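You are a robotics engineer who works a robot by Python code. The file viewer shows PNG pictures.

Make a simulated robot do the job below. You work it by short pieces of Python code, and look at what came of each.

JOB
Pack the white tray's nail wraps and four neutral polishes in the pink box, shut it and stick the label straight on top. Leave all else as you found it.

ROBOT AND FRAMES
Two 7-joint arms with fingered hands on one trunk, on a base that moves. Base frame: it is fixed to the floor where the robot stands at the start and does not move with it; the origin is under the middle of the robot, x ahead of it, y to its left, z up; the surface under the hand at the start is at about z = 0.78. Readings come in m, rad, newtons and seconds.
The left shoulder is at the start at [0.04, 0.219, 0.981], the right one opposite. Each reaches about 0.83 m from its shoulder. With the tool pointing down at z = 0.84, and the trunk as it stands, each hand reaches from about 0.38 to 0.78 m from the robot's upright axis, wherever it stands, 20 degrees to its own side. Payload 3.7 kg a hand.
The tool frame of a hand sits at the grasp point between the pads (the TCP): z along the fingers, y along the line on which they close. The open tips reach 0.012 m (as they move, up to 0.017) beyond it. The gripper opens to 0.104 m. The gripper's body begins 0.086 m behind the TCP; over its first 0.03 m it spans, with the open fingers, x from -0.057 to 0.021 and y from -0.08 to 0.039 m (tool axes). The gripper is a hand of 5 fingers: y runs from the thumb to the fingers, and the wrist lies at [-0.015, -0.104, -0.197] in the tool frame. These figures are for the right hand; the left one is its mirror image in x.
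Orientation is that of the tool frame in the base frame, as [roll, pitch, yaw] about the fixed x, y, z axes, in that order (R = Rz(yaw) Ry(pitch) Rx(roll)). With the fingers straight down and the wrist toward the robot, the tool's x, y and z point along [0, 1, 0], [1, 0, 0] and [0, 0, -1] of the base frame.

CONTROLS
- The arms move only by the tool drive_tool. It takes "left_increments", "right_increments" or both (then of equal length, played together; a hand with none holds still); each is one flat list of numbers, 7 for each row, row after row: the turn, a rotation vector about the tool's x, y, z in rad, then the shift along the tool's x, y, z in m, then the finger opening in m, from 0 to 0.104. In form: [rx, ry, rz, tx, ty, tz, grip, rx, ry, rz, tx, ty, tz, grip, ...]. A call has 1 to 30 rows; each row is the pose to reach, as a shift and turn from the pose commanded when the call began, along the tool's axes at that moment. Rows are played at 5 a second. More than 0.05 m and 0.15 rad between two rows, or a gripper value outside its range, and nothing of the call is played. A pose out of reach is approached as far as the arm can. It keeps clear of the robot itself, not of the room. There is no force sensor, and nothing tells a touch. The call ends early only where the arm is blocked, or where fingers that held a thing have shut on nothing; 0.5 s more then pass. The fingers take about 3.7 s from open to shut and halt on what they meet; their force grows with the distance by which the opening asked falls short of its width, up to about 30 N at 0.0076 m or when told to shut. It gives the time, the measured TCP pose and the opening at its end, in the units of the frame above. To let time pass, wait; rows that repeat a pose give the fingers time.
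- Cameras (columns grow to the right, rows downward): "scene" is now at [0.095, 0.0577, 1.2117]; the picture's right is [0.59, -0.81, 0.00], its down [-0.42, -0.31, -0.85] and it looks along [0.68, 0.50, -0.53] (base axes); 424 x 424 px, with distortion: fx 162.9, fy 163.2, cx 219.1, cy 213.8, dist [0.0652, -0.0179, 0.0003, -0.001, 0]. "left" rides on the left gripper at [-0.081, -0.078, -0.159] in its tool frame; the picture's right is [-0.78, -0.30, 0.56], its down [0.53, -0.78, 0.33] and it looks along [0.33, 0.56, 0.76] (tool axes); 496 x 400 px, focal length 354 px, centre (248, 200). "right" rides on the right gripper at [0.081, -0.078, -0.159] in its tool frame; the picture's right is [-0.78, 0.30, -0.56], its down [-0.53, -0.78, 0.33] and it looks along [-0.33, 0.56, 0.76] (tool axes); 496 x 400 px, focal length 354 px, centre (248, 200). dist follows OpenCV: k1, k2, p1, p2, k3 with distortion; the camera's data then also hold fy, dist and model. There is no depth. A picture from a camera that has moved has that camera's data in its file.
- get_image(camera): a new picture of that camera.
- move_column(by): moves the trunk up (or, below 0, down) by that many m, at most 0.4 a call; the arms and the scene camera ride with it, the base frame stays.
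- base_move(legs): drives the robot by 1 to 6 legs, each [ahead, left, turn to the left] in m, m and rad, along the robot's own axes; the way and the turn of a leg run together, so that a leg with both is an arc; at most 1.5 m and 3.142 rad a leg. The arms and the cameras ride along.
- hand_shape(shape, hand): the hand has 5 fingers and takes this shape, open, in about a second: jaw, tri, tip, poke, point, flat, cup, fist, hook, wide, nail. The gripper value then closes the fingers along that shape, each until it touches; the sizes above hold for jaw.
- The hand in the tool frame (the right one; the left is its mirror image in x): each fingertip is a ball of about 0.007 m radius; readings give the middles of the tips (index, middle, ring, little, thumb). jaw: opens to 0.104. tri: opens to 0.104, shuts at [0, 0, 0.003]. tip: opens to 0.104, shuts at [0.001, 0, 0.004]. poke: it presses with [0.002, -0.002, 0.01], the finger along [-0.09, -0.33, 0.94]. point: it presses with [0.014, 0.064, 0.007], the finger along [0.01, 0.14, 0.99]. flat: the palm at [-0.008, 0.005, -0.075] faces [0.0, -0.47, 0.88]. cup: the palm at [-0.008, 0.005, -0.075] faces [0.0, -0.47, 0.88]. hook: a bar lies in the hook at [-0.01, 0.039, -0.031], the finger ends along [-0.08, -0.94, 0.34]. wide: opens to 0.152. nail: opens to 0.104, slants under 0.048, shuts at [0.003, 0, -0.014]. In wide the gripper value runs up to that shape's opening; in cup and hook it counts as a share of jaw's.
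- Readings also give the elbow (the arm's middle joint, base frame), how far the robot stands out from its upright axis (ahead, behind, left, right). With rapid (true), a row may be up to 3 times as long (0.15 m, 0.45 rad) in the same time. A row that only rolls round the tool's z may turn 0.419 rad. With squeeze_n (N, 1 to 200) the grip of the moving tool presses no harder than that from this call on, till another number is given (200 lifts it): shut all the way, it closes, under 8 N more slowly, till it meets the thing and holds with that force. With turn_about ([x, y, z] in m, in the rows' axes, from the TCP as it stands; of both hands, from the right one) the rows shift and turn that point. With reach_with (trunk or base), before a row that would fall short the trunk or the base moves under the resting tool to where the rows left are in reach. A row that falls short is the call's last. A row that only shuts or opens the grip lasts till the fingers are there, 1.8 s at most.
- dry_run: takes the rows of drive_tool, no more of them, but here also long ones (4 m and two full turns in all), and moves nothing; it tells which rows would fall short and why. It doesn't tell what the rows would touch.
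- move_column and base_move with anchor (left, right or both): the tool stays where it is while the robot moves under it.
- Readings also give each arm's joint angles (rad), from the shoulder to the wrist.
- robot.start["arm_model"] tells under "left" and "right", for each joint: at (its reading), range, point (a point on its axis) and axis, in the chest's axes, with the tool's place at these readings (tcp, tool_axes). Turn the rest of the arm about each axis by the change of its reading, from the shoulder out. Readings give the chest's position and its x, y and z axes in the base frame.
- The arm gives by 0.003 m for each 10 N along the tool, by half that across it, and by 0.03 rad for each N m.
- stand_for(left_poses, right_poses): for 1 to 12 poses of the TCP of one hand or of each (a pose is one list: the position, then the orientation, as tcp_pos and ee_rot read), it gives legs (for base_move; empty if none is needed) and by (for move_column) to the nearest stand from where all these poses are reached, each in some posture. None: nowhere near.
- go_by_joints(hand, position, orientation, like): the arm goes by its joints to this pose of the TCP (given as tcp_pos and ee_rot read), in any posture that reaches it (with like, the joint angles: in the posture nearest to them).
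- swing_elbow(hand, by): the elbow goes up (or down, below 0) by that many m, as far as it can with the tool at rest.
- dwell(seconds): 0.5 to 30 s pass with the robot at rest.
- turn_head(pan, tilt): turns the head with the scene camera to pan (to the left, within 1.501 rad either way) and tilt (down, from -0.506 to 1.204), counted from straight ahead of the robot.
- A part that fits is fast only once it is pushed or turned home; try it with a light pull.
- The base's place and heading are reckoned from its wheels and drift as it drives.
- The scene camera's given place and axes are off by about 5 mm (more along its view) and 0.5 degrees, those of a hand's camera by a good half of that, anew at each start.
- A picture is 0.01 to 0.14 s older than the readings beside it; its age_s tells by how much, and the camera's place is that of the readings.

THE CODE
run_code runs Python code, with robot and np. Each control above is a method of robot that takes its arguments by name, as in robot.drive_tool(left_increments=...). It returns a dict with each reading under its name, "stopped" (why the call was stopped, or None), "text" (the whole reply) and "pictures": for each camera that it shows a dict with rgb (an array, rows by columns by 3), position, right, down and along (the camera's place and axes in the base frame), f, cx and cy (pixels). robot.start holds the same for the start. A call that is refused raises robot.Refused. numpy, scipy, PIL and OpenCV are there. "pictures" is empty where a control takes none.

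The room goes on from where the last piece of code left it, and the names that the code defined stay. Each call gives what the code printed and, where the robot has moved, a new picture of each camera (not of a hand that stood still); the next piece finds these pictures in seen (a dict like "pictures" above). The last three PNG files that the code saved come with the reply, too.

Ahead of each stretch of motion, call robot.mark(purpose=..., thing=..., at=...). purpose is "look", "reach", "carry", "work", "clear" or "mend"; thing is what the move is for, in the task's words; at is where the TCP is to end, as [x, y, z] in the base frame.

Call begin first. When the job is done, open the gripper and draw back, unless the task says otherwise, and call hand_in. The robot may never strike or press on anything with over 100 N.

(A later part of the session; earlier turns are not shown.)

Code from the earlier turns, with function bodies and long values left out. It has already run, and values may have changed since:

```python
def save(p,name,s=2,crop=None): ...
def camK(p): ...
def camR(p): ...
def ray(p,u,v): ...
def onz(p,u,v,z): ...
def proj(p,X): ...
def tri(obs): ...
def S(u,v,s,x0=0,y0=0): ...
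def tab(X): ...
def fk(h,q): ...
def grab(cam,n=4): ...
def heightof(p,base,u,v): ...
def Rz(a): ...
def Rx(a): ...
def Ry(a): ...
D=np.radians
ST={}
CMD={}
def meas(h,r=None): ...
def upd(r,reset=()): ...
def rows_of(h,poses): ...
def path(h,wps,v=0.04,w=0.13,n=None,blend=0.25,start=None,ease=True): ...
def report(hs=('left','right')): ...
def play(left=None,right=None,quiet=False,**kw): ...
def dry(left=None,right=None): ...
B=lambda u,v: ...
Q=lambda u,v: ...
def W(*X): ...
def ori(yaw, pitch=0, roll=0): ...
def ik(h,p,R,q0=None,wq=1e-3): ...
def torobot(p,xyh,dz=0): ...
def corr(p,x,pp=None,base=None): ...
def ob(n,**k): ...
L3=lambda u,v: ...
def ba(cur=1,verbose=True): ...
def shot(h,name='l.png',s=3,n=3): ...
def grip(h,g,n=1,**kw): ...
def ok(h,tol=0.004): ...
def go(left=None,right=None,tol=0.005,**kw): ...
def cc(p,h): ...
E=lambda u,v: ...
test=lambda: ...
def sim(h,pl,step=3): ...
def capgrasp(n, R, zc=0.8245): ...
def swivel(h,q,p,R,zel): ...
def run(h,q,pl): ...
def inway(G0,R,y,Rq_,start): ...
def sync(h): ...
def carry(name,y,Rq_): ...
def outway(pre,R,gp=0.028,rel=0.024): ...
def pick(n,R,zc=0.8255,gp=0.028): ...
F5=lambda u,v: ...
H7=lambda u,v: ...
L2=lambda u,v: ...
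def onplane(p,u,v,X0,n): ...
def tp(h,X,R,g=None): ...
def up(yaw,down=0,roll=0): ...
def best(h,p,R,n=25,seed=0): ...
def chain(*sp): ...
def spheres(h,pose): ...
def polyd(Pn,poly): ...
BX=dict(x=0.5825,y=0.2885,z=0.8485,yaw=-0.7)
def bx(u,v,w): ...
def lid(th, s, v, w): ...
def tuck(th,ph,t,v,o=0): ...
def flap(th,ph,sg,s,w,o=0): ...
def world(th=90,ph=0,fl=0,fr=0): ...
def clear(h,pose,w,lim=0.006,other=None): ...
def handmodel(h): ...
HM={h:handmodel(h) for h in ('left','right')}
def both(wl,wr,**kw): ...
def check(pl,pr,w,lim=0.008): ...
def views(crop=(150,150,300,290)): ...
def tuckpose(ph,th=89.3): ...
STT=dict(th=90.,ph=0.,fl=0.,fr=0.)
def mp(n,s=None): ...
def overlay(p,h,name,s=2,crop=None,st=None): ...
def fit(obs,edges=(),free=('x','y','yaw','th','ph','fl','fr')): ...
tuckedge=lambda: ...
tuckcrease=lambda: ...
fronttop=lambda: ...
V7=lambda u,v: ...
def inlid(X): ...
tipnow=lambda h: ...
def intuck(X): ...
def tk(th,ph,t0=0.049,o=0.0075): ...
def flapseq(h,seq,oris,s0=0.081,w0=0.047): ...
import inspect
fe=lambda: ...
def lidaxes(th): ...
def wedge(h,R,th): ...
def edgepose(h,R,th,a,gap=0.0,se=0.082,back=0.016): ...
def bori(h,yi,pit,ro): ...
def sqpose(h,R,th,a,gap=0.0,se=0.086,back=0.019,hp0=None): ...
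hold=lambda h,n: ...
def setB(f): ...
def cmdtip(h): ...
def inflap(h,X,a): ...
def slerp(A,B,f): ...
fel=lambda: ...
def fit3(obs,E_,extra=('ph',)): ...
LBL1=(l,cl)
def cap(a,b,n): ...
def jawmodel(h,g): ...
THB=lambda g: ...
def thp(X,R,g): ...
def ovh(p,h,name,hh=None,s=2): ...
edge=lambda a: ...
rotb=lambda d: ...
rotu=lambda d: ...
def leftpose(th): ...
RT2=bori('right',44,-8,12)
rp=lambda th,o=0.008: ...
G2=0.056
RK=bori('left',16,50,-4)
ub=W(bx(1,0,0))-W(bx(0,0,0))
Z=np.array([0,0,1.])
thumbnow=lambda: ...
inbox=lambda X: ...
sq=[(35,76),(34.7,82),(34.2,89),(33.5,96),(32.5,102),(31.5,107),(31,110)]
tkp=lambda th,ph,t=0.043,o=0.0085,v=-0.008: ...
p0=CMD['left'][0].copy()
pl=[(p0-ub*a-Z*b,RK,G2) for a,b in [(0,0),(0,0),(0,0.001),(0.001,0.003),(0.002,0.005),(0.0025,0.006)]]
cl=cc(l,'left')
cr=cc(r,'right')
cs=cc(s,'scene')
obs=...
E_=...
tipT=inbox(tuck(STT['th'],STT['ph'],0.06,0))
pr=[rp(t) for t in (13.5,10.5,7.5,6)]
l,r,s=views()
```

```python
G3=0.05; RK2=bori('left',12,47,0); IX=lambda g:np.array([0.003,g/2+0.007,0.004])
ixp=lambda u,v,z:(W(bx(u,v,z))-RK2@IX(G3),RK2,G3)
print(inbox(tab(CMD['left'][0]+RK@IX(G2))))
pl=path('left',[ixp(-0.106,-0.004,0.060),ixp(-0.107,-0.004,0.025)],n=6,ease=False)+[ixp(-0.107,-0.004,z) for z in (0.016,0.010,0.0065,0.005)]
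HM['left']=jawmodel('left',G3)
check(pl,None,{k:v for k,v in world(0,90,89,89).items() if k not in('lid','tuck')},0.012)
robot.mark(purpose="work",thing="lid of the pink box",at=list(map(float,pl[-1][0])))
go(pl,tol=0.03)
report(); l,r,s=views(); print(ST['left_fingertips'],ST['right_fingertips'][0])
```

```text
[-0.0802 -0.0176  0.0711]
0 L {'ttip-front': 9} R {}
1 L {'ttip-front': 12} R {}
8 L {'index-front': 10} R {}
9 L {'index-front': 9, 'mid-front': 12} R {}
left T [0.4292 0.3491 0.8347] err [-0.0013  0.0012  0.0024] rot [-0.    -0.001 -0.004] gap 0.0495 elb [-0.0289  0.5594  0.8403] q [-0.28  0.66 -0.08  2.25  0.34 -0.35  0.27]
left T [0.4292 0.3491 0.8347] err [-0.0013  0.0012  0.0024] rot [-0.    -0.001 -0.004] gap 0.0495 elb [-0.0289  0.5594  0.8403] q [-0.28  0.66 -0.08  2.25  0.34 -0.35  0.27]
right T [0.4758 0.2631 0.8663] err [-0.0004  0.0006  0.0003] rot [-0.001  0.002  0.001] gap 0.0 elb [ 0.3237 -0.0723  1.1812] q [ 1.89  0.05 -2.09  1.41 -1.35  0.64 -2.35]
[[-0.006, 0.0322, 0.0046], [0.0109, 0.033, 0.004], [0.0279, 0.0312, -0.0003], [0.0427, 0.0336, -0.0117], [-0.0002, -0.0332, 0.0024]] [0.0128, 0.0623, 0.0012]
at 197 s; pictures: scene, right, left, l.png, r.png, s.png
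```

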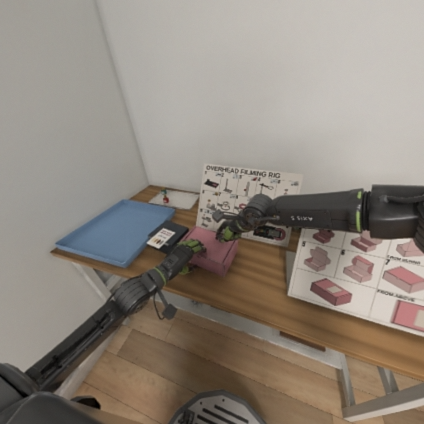

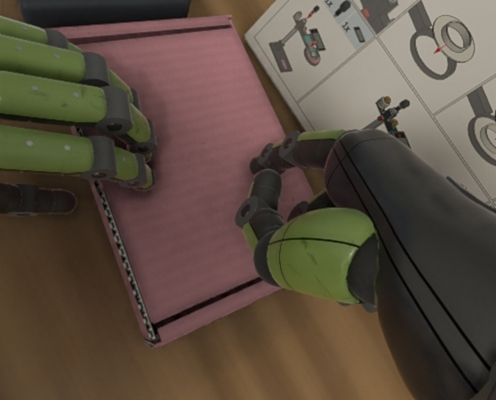

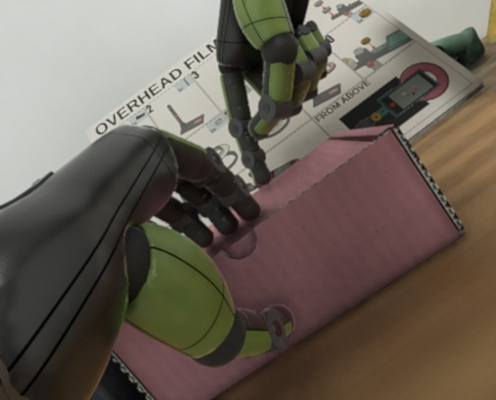

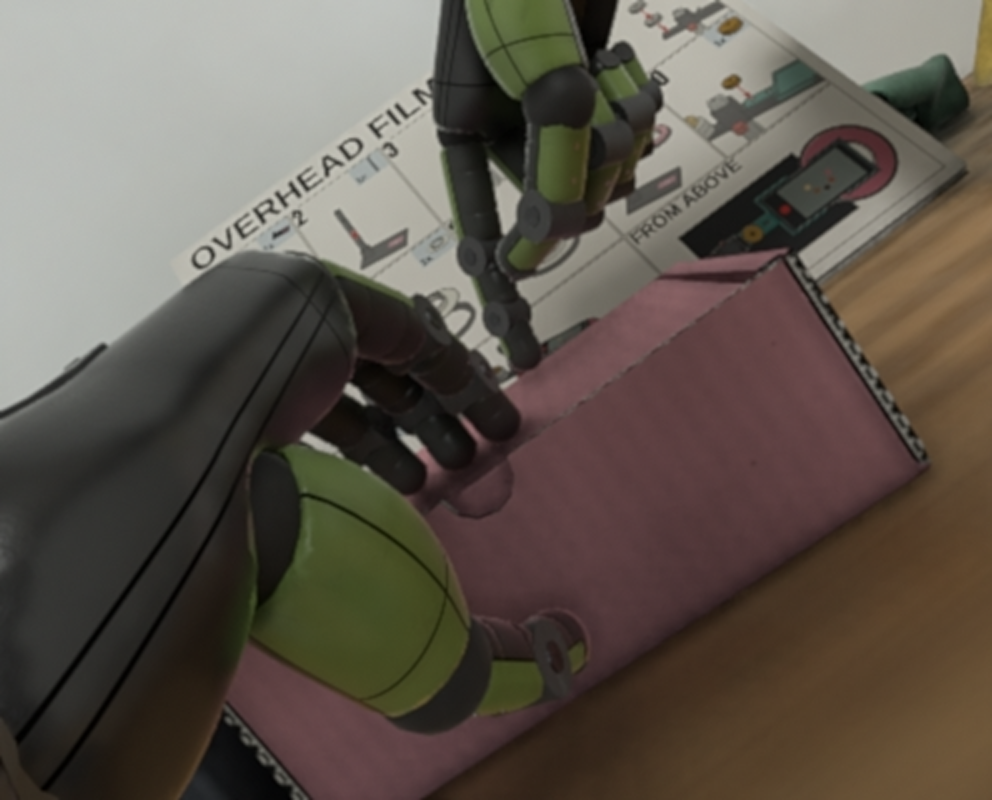

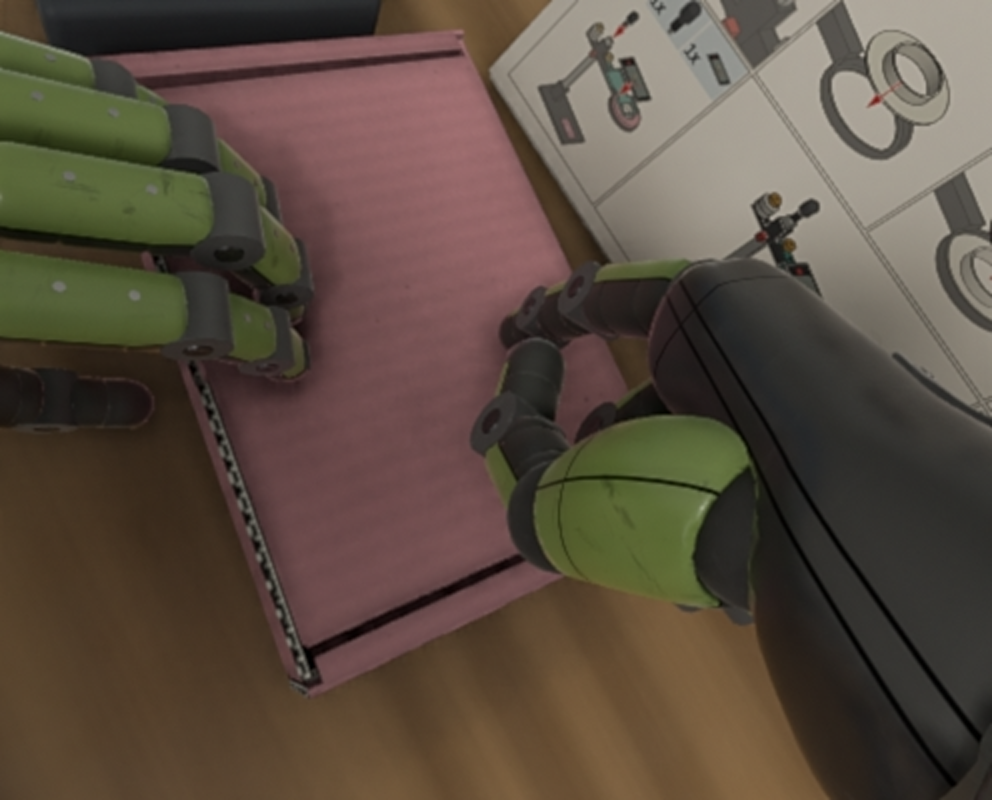

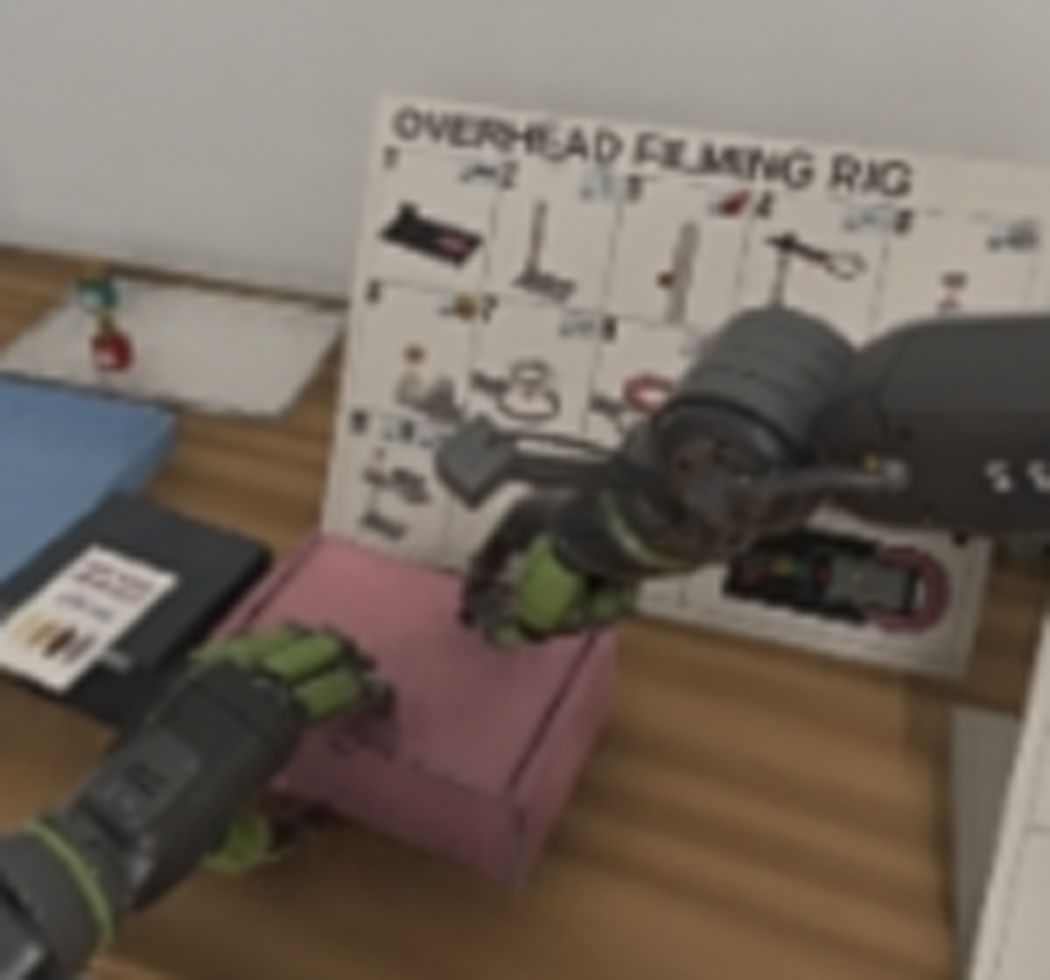

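```python
robot.mark(purpose="work",thing="lid of the pink box",at=list(map(float,ixp(-0.107,-0.004,0.002)[0])))
go([ixp(-0.107,-0.004,0.003),ixp(-0.107,-0.004,0.0015)],tol=0.03)
rA=grab('right')
pl=path('left',[thp(bx(-0.1445,0.0,-0.021),RK2,G3)],n=7)
pr=path('right',[tp('right',bx(-0.015,-0.012,0.018),RT2),tp('right',bx(0.016,0.0,0.016),RT2),tp('right',bx(0.015,0.0,-0.009),RT2)],n=7,blend=0.2)
check(pl,pr,world(0,90,89,89),0.008)
robot.mark(purpose="reach",thing="pink box",at=list(map(float,pl[-1][0])))
go(pl,pr,tol=0.01)
l,r,s=views(); print(ST['left_fingertips'],ST['right_fingertips'][0])
```

```text
left T [0.4301 0.3489 0.8306] err [-0.0004  0.001   0.0018] rot [ 0.002 -0.003 -0.002] gap 0.0504 elb [-0.0289  0.5594  0.8403] q [-0.28  0.65 -0.08  2.24  0.34 -0.34  0.26]
0 L {'index-lid': -5, 'index-tuck': 5, 'index-front': 8, 'mid-lid': -5, 'ring-lid': -2} R {'tip-lid': 5}
1 L {'index-lid': -1, 'mid-lid': -2, 'ring-lid': 2} R {'tip-lid': 8}
2 L {'index-lid': 3, 'mid-lid': 3, 'ring-lid': 6} R {}
3 L {'index-lid': 8, 'mid-lid': 8} R {}
5 L {'ttip-front': 8} R {'tip-lid': 7}
6 L {'ttip-front': 7} R {'index-lid': 7}
left T [0.4375 0.3461 0.8527] err [-0.0001  0.0018 -0.0001] rot [ 0.     0.003 -0.004] gap 0.05 elb [-0.0128  0.5578  0.8402] q [-0.22  0.66 -0.08  2.28  0.35 -0.43  0.29]
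right T [0.5316 0.2792 0.8462] err [0.0002 0.0001 0.0012] rot [0.    0.003 0.   ] gap 0.0 elb [ 0.3346 -0.0451  1.1197] q [ 1.68 -0.04 -1.93  1.04 -1.34  0.78 -2.62]
[[-0.006, 0.0322, 0.0046], [0.0102, 0.0316, 0.0043], [0.0279, 0.0312, -0.0003], [0.0427, 0.0336, -0.0117], [-0.0002, -0.0332, 0.0024]] [0.0128, 0.0623, 0.0012]
at 199 s; pictures: scene, right, left, l.png, r.png, s.png
```

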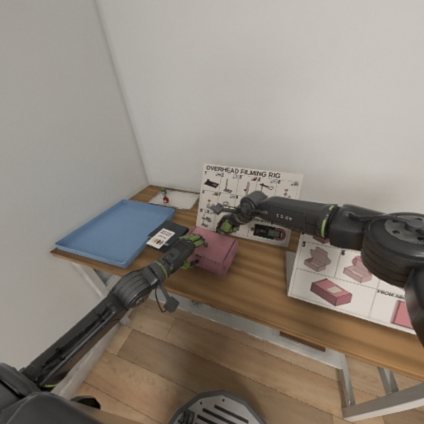

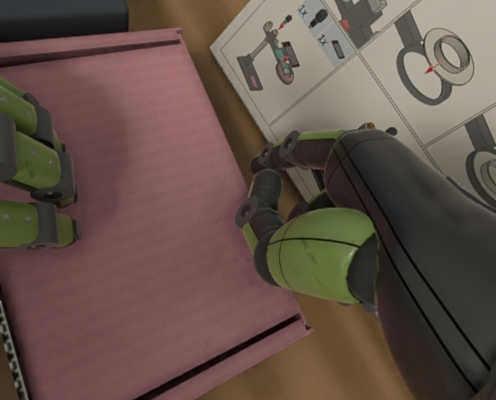

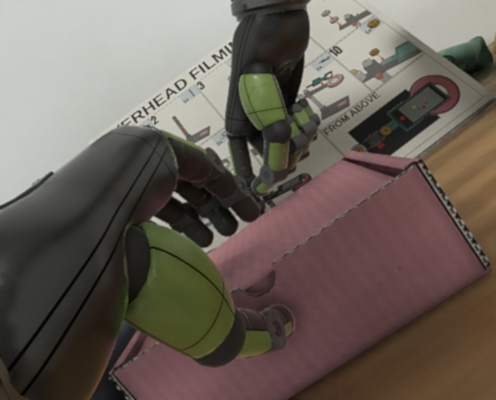

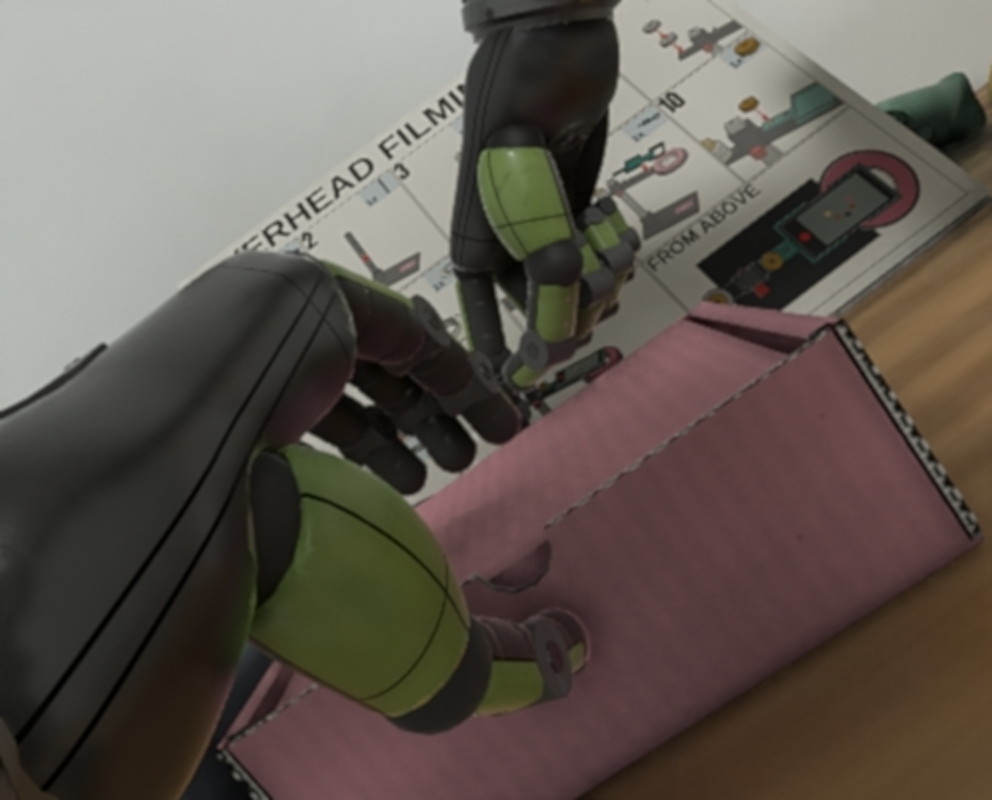

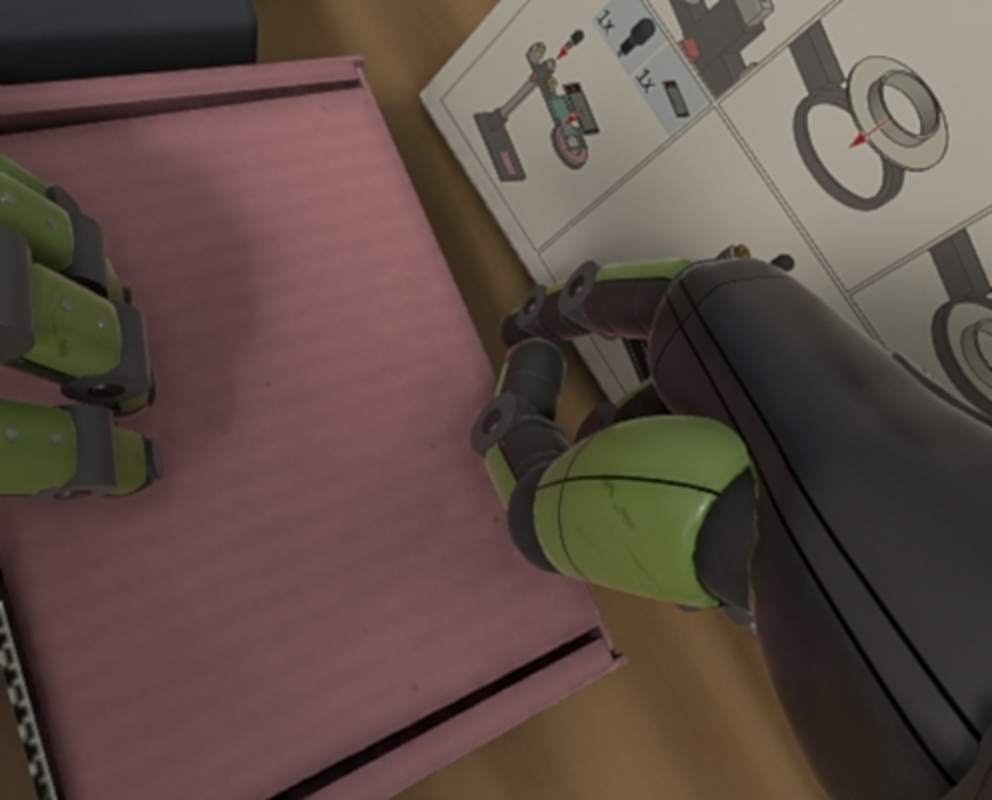

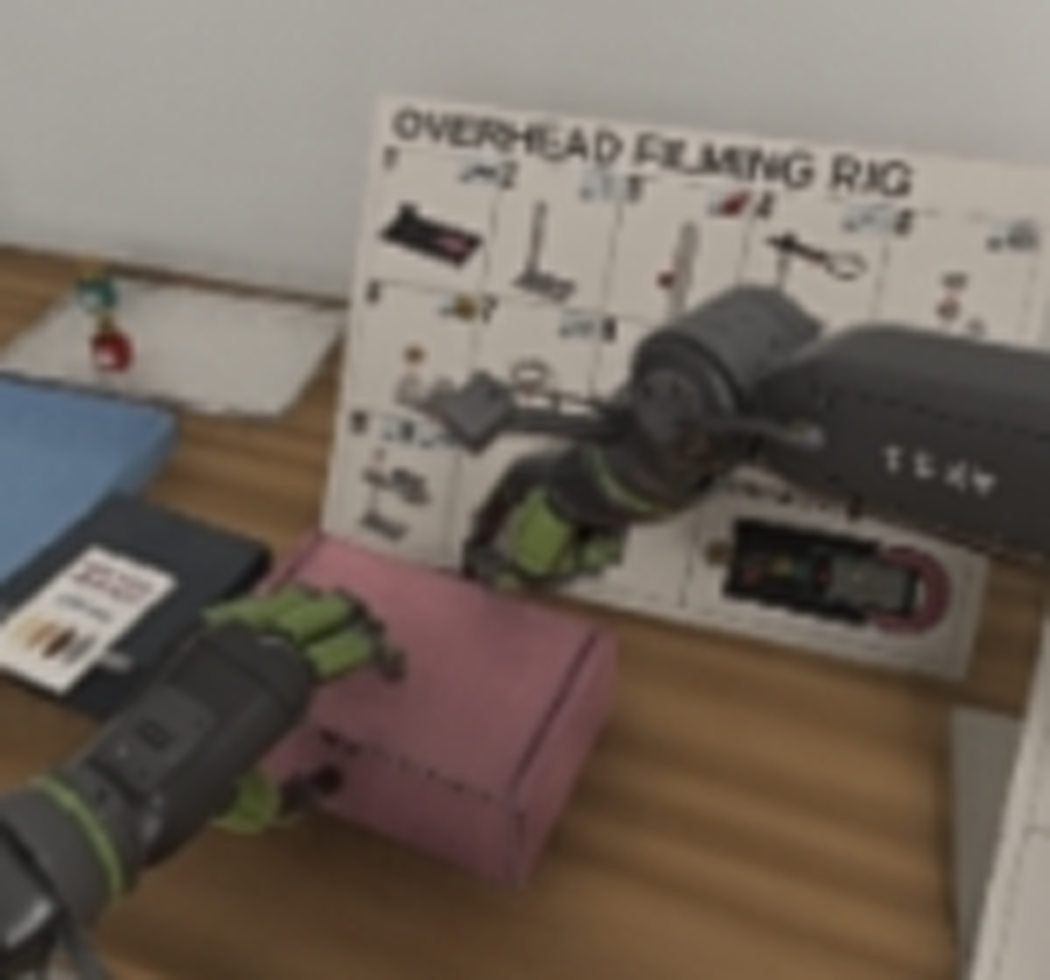

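```python
cl=cc(l,'left'); cr=cc(r,'right'); cs=cc(s,'scene'); STT.update(th=-2,ph=88)
obs=[(cl,'notchR',L2(548,526)),(cl,'FtR',L2(840,319)),(cl,'FbR',L2(984,538)),(cl,'FtL',L2(215,748)),
     (cr,'BtR',L2(626,662)),(cr,'BtL',L2(362,56)),
     (cs,'FbR',V7(518,884)),(cs,'FtR',V7(521,800)),(cs,'BtR',V7(619,626))]
E_=[(cr,fronttop,L2(3,630)),(cr,fronttop,L2(45,795))]
fit(obs[:4],[],free=('x','y','z','yaw')); print(inbox(thumbnow()))
fit(obs[4:6],E_,free=('x','y','z','yaw')); print(inbox(tipnow('right')))
BX['z']=0.8485; fit(obs,E_,free=('x','y','yaw')); print(inbox(thumbnow()),inbox(tipnow('right')))
B1=dict(BX); B2=dict(x=0.574,y=0.293,z=0.8485,yaw=-2.0)
fs=[0,0,0,0.05,0.17,0.35,0.55,0.74,0.89,0.97,1]; gs=[0.003,0,-0.002]+[-0.0025]*8
pl=[];pr=[]
for f,g in zip(fs,gs):
    setB(f); pl.append(thp(bx(-0.1375-g,0,-0.020),RK2,G3)); pr.append(tp('right',bx(0.0085+g,0,-0.010),RT2))
check(pl[-1:],pr[-1:],world(0,90,89,89),0.02); setB(0)
dry(pl,pr); sim('right',pr,5)
```

```text
{'x': 0.5588, 'y': 0.3294, 'z': 0.8493, 'yaw': -9.3197} res [-2.5 -1.7  1.9  0.6 -0.6 -0.1  0.8  0.9]
[-0.1429  0.0009 -0.0225]
{'x': 0.559, 'y': 0.331, 'z': 0.853, 'yaw': -9.2036} res [-0.3  0.4 -0.1 -0.4  0.2 -0.6]
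[ 0.0167 -0.0033 -0.014 ]
{'x': 0.5592, 'y': 0.3303, 'yaw': -8.8303} res [-1.4 -0.8  2.   1.7 -1.   0.3  1.5  2.6 -2.5  0.9 -1.4  5.8 -0.2  0.4  0.   0.8 -0.8  0.2 -2.5 -3.7]
[-0.1432  0.0012 -0.0217] [ 0.0164 -0.0027 -0.0096]
0 L {'index-lid': 19, 'mid-lid': 18, 'ttip-lid': 13, 'ttip-tuck': 1, 'ttip-front': -2, 'thumb-lid': 13, 'thumb-tuck': 7, 'thumb-front': 4} R {'tip-lid': 3, 'index-lid': -3, 'thumb-lid': 12, 'curl-lid': 15, 'curl-flapR': 15, 'curl-wallR': 17}
every row is in reach
left fingertips at the last pose, as now bent (base frame): [[0.405, 0.376, 0.875], [0.407, 0.393, 0.875], [0.407, 0.411, 0.878], [0.401, 0.426, 0.888], [0.361, 0.389, 0.828]]
right fingertips at the last pose, as now bent (base frame): [[0.499, 0.413, 0.837], [0.483, 0.345, 0.898], [0.493, 0.332, 0.902], [0.503, 0.324, 0.903], [0.481, 0.392, 0.87]]
[0.526 0.281 0.845] [ 1.68 -0.04 -1.94  1.06 -1.36  0.77 -2.59] 0.0 elb [ 0.334 -0.044  1.118] wr [0.495 0.191 1.047] cam [0.456 0.288 1.026]
[0.526 0.269 0.845] [ 1.69 -0.   -1.94  1.1  -1.36  0.76 -2.59] 0.0 elb [ 0.334 -0.056  1.12 ] wr [0.495 0.179 1.047] cam [0.456 0.276 1.026]
[0.536 0.245 0.845] [ 1.69  0.05 -1.94  1.12 -1.35  0.77 -2.64] 0.0 elb [ 0.335 -0.074  1.119] wr [0.504 0.155 1.047] cam [0.465 0.252 1.026]
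at 199 s; pictures: scene
```

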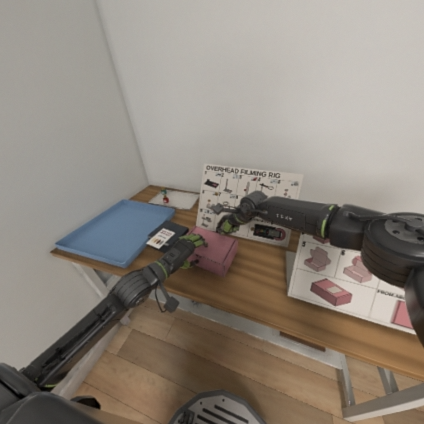

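```python
robot.mark(purpose="mend",thing="pink box",at=list(map(float,pl[-1][0])))
go(pl,pr,tol=0.012); setB(1)
l,r,s=views(); print(ST['left_fingertips'],ST['right_fingertips'][0])
```

```text
left T [0.4568 0.2924 0.8541] err [-0.0016  0.002  -0.0002] rot [ 0.002  0.005 -0.003] gap 0.0504 elb [0.0199 0.5078 0.8053] q [-0.07  0.48 -0.22  2.26  0.22 -0.57  0.25]
right T [0.5366 0.2467 0.844 ] err [ 0.0011  0.0017 -0.0005] rot [ 0.001  0.001 -0.004] gap 0.0 elb [ 0.3324 -0.0774  1.1107] q [ 1.66  0.07 -1.88  1.13 -1.42  0.8  -2.62]
[[-0.006, 0.0322, 0.0046], [0.0102, 0.0316, 0.0043], [0.0279, 0.0312, -0.0003], [0.0427, 0.0336, -0.0117], [-0.0002, -0.0332, 0.0024]] [0.0151, 0.0634, -0.0004]
at 202 s; pictures: scene, right, left, l.png, r.png, s.png
```

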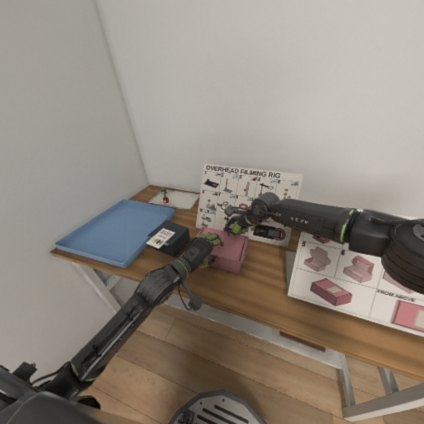

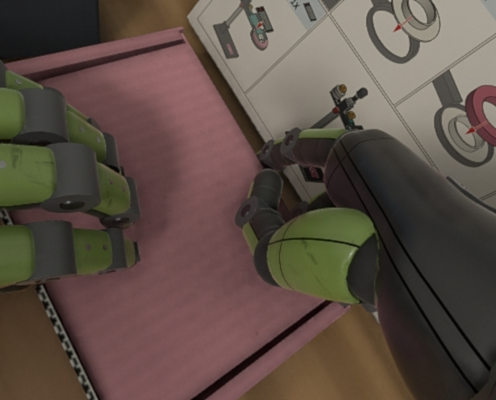

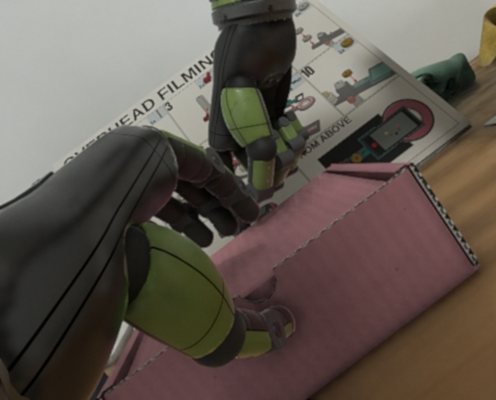

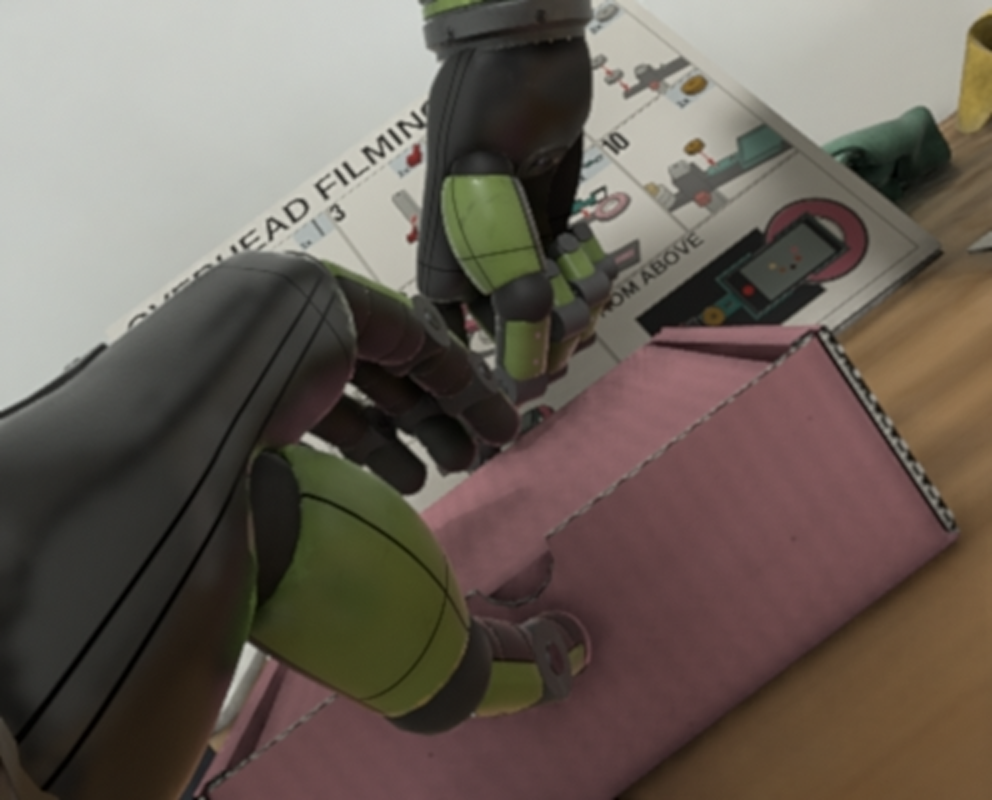

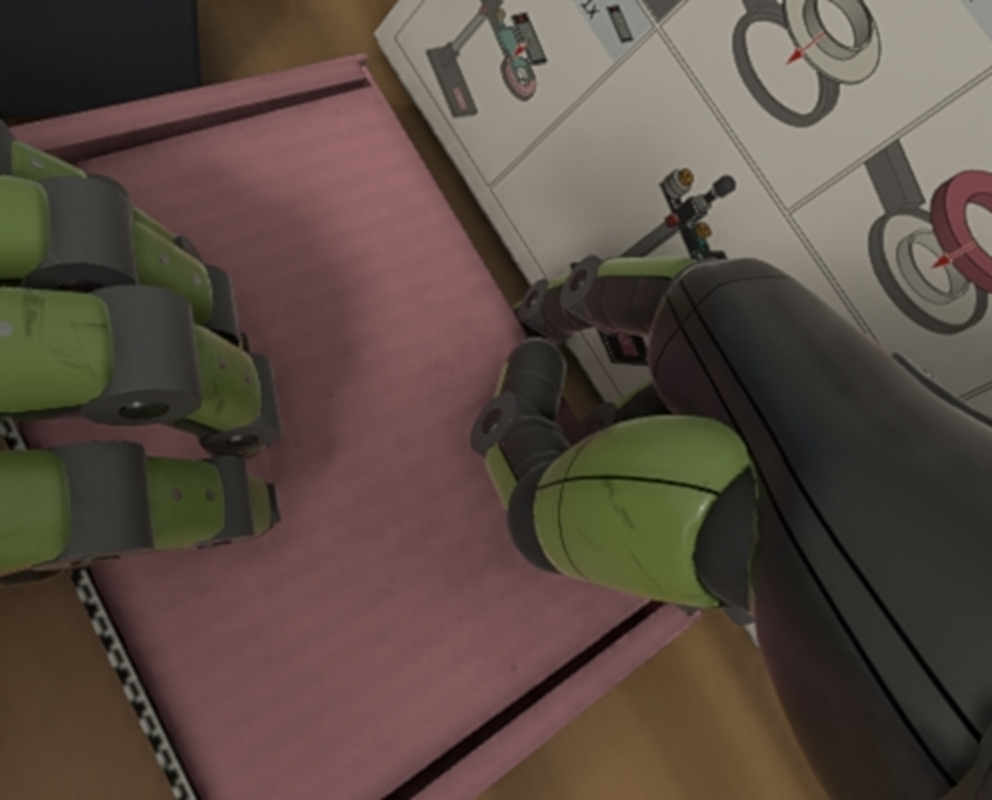

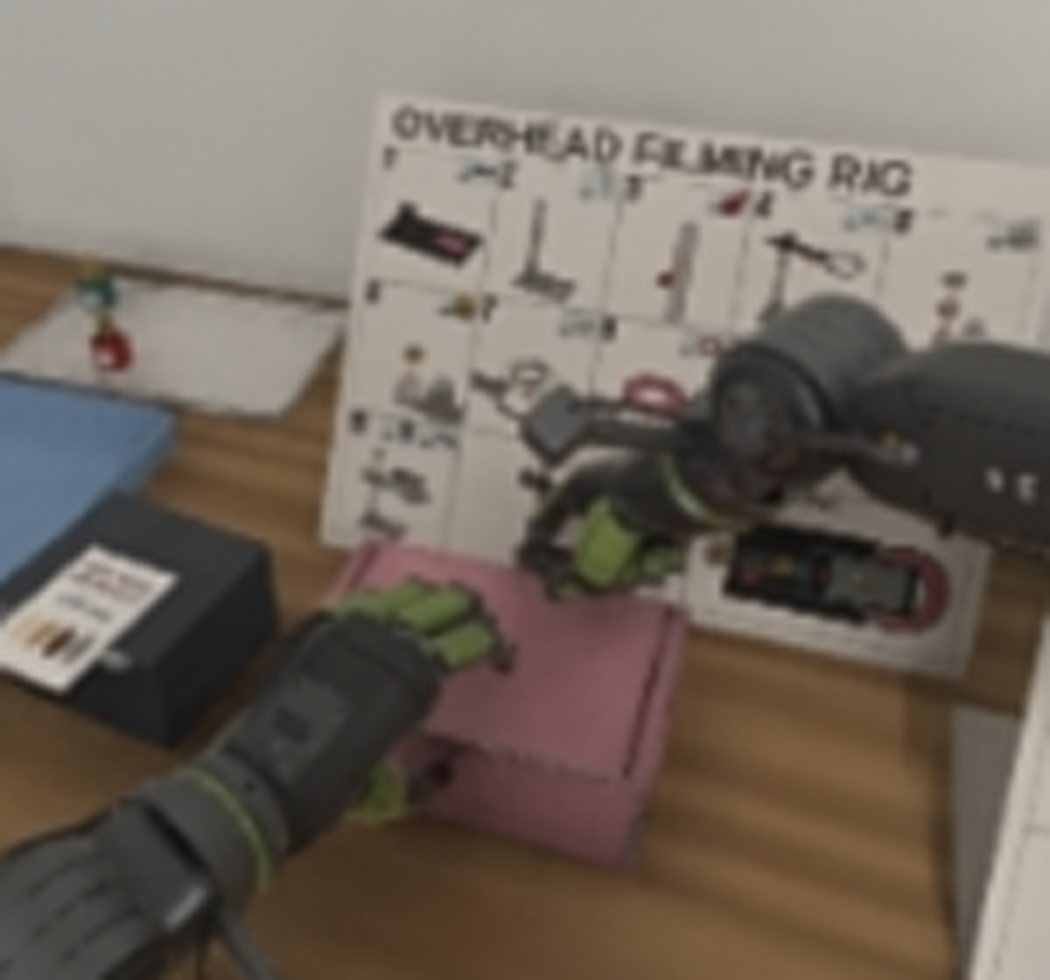

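```python
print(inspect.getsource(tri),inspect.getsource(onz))
cs=cc(s,'scene'); c1_=LBL1[1]
for n,a,b in [('BL',L2(354,678),V7(92,548)),('FR',L2(682,717),V7(62,692))]:
    print(n,tri([(c1_,*a),(cs,*b)]) if 0 else '', tab(onz(c1_,*a,0.856)),tab(onz(cs,*b,0.856)))
def tri2(obs):
    A=np.zeros((3,3)); b=np.zeros(3); rs=[ray(c,*uv) for c,uv in obs]
    for o,d in rs: d=d/np.linalg.norm(d); M=np.eye(3)-np.outer(d,d); A+=M; b+=M@o
    X=np.linalg.solve(A,b); return tab(X),[round(float(np.linalg.norm(np.cross(X-o,d/np.linalg.norm(d)))),4) for o,d in rs]
print(tri2([(c1_,L2(354,678)),(cs,V7(92,548))]),tri2([(c1_,L2(682,717)),(cs,V7(62,692))]))
LY=-9.5; LF=np.array([0.417,0.5255,0.856]); lu=np.array([np.cos(D(LY)),np.sin(D(LY)),0])
HM['left']=jawmodel('left',0.03)
for pit in (72,76,80,84):
    R=ori(LY,pit,0); P=(W(LF+0.008*lu),R,0.03); q,e,pts=ik('left',P[0],P[1])
    print(pit,{k:v for k,v in clear('left',P,world(0,90,89,89),0.04).items() if 'table' in k},q.round(2),round(e,4),pts[3].round(2),pts[5].round(2))
save(s,'s.png',14,(130,205,200,275)); save(LBL1[0],'l.png',5,(160,260,360,400))
```

```text
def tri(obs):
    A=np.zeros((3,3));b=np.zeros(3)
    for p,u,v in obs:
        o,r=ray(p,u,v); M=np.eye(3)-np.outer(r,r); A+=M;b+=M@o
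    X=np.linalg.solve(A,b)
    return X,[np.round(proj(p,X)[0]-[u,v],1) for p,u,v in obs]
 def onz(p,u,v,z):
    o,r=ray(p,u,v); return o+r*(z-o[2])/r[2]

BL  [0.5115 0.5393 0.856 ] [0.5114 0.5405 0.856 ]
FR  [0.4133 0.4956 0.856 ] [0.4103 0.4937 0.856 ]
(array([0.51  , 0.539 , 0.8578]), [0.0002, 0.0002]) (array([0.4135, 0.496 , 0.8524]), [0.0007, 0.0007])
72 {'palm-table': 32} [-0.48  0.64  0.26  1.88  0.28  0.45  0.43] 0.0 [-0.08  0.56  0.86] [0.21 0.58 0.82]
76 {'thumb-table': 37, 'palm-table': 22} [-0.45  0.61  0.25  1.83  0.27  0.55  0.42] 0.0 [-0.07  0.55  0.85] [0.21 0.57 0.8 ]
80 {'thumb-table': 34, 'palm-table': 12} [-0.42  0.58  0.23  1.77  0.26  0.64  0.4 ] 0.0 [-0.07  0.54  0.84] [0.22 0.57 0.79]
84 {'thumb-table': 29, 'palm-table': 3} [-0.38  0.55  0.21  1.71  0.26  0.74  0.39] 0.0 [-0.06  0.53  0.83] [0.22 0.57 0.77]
at 202 s; pictures: s.png, l.png
```

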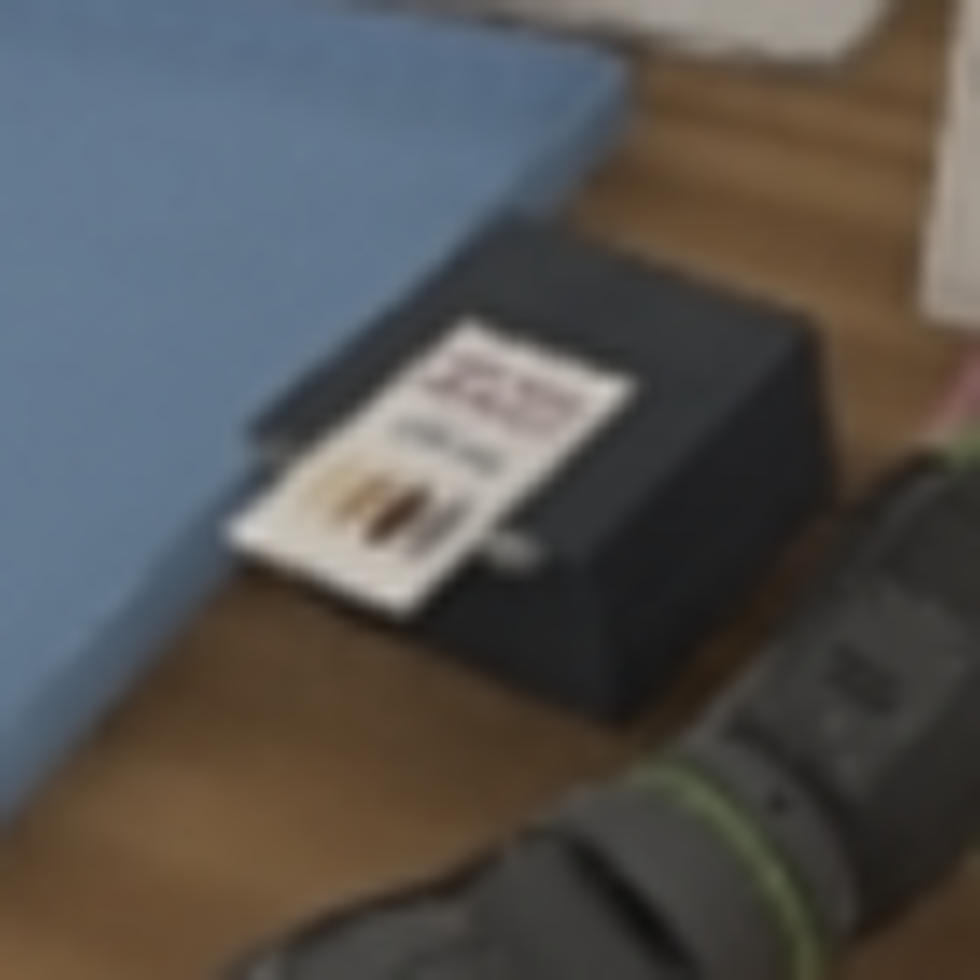

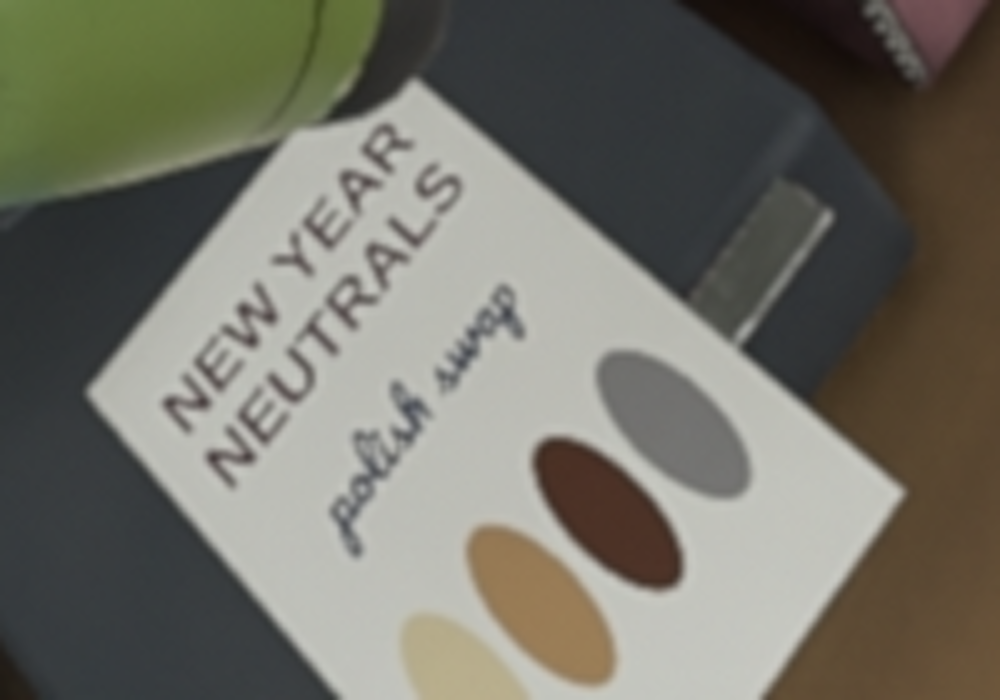

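```python
RG=ori(LY,77,0); p0,R0=CMD['left']; ub=W(bx(1,0,0))-W(bx(0,0,0)); vb=W(bx(0,1,0))-W(bx(0,0,0))
wl=[(p0-0.014*ub+0.003*Z,R0,G3),(W(0.392,0.345,0.872),ori(-11,56,0),0.042),(W(0.380,0.50,0.860),ori(LY,73,0),0.03),(W(LF-0.024*lu),RG,0.03)]
pl=path('left',wl,n=13,blend=0.25)
RP=bori('right',40,-6,10)
wr=[tp('right',bx(0.018,0,-0.006),RT2),tp('right',bx(0.016,-0.003,0.03),RT2),tp('right',bx(-0.020,-0.012,0.070),RP)]
pr=path('right',wr,n=9,blend=0.2); pr+=[pr[-1]]*4
for i in range(13):
    HM['left']=jawmodel('left',pl[i][2]); print(i,clear('left',pl[i],world(0,90,89,89),0.02),clear('right',pr[i],world(0,90,89,89),0.01,pl[i]))
robot.mark(purpose="reach",thing="label",at=list(map(float,W(LF+0.008*lu))))
go(pl,pr,tol=0.008)
l,r,s=views((125,190,275,330)); print(ST['left_fingertips'])
```

```text
0 {'ttip-lid': 17, 'ttip-tuck': 10, 'ttip-front': 6, 'thumb-lid': 19, 'thumb-tuck': 16, 'thumb-front': 12} {'tip-lid': 5, 'index-lid': 2, 'hands thumb/index': 55}
1 {} {'tip-lid': 9, 'hands thumb/index': 79}
2 {} {'hands thumb/index': 106}
3 {} {'hands thumb/index': 130}
4 {} {'hands thumb/index': 149}
5 {} {'hands thumb/index': 165}
6 {} {'hands thumb/index': 183}
7 {} {'hands tip/index': 200}
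8 {} {'hands tip/index': 218}
9 {} {'hands tip/index': 239}
10 {} {'hands tip/index': 258}
11 {'index-disp': 19, 'mid-disp': 19} {'hands tip/index': 269}
12 {'index-disp': 17, 'mid-disp': 17} {'hands tip/index': 274}
left T [0.3925 0.5292 0.8567] err [-0.0009 -0.0003  0.0007] rot [-0.003 -0.001 -0.005] gap 0.0314 elb [-0.1016  0.5415  0.8607] q [-0.56  0.57  0.32  1.87  0.24  0.61  0.46]
right T [0.5117 0.2323 0.9226] err [-0.      0.0008 -0.0002] rot [0.    0.004 0.002] gap 0.0962 elb [ 0.3277 -0.1122  1.1603] q [ 1.81  0.18 -1.82  1.32 -1.41  0.88 -2.59]
[[-0.0059, 0.022, 0.0044], [0.0109, 0.0218, 0.0043], [0.0275, 0.023, -0.0002], [0.0433, 0.0241, -0.012], [0.0, -0.0217, 0.0033]]
at 205 s; pictures: scene, right, left, l.png, r.png, s.png
```

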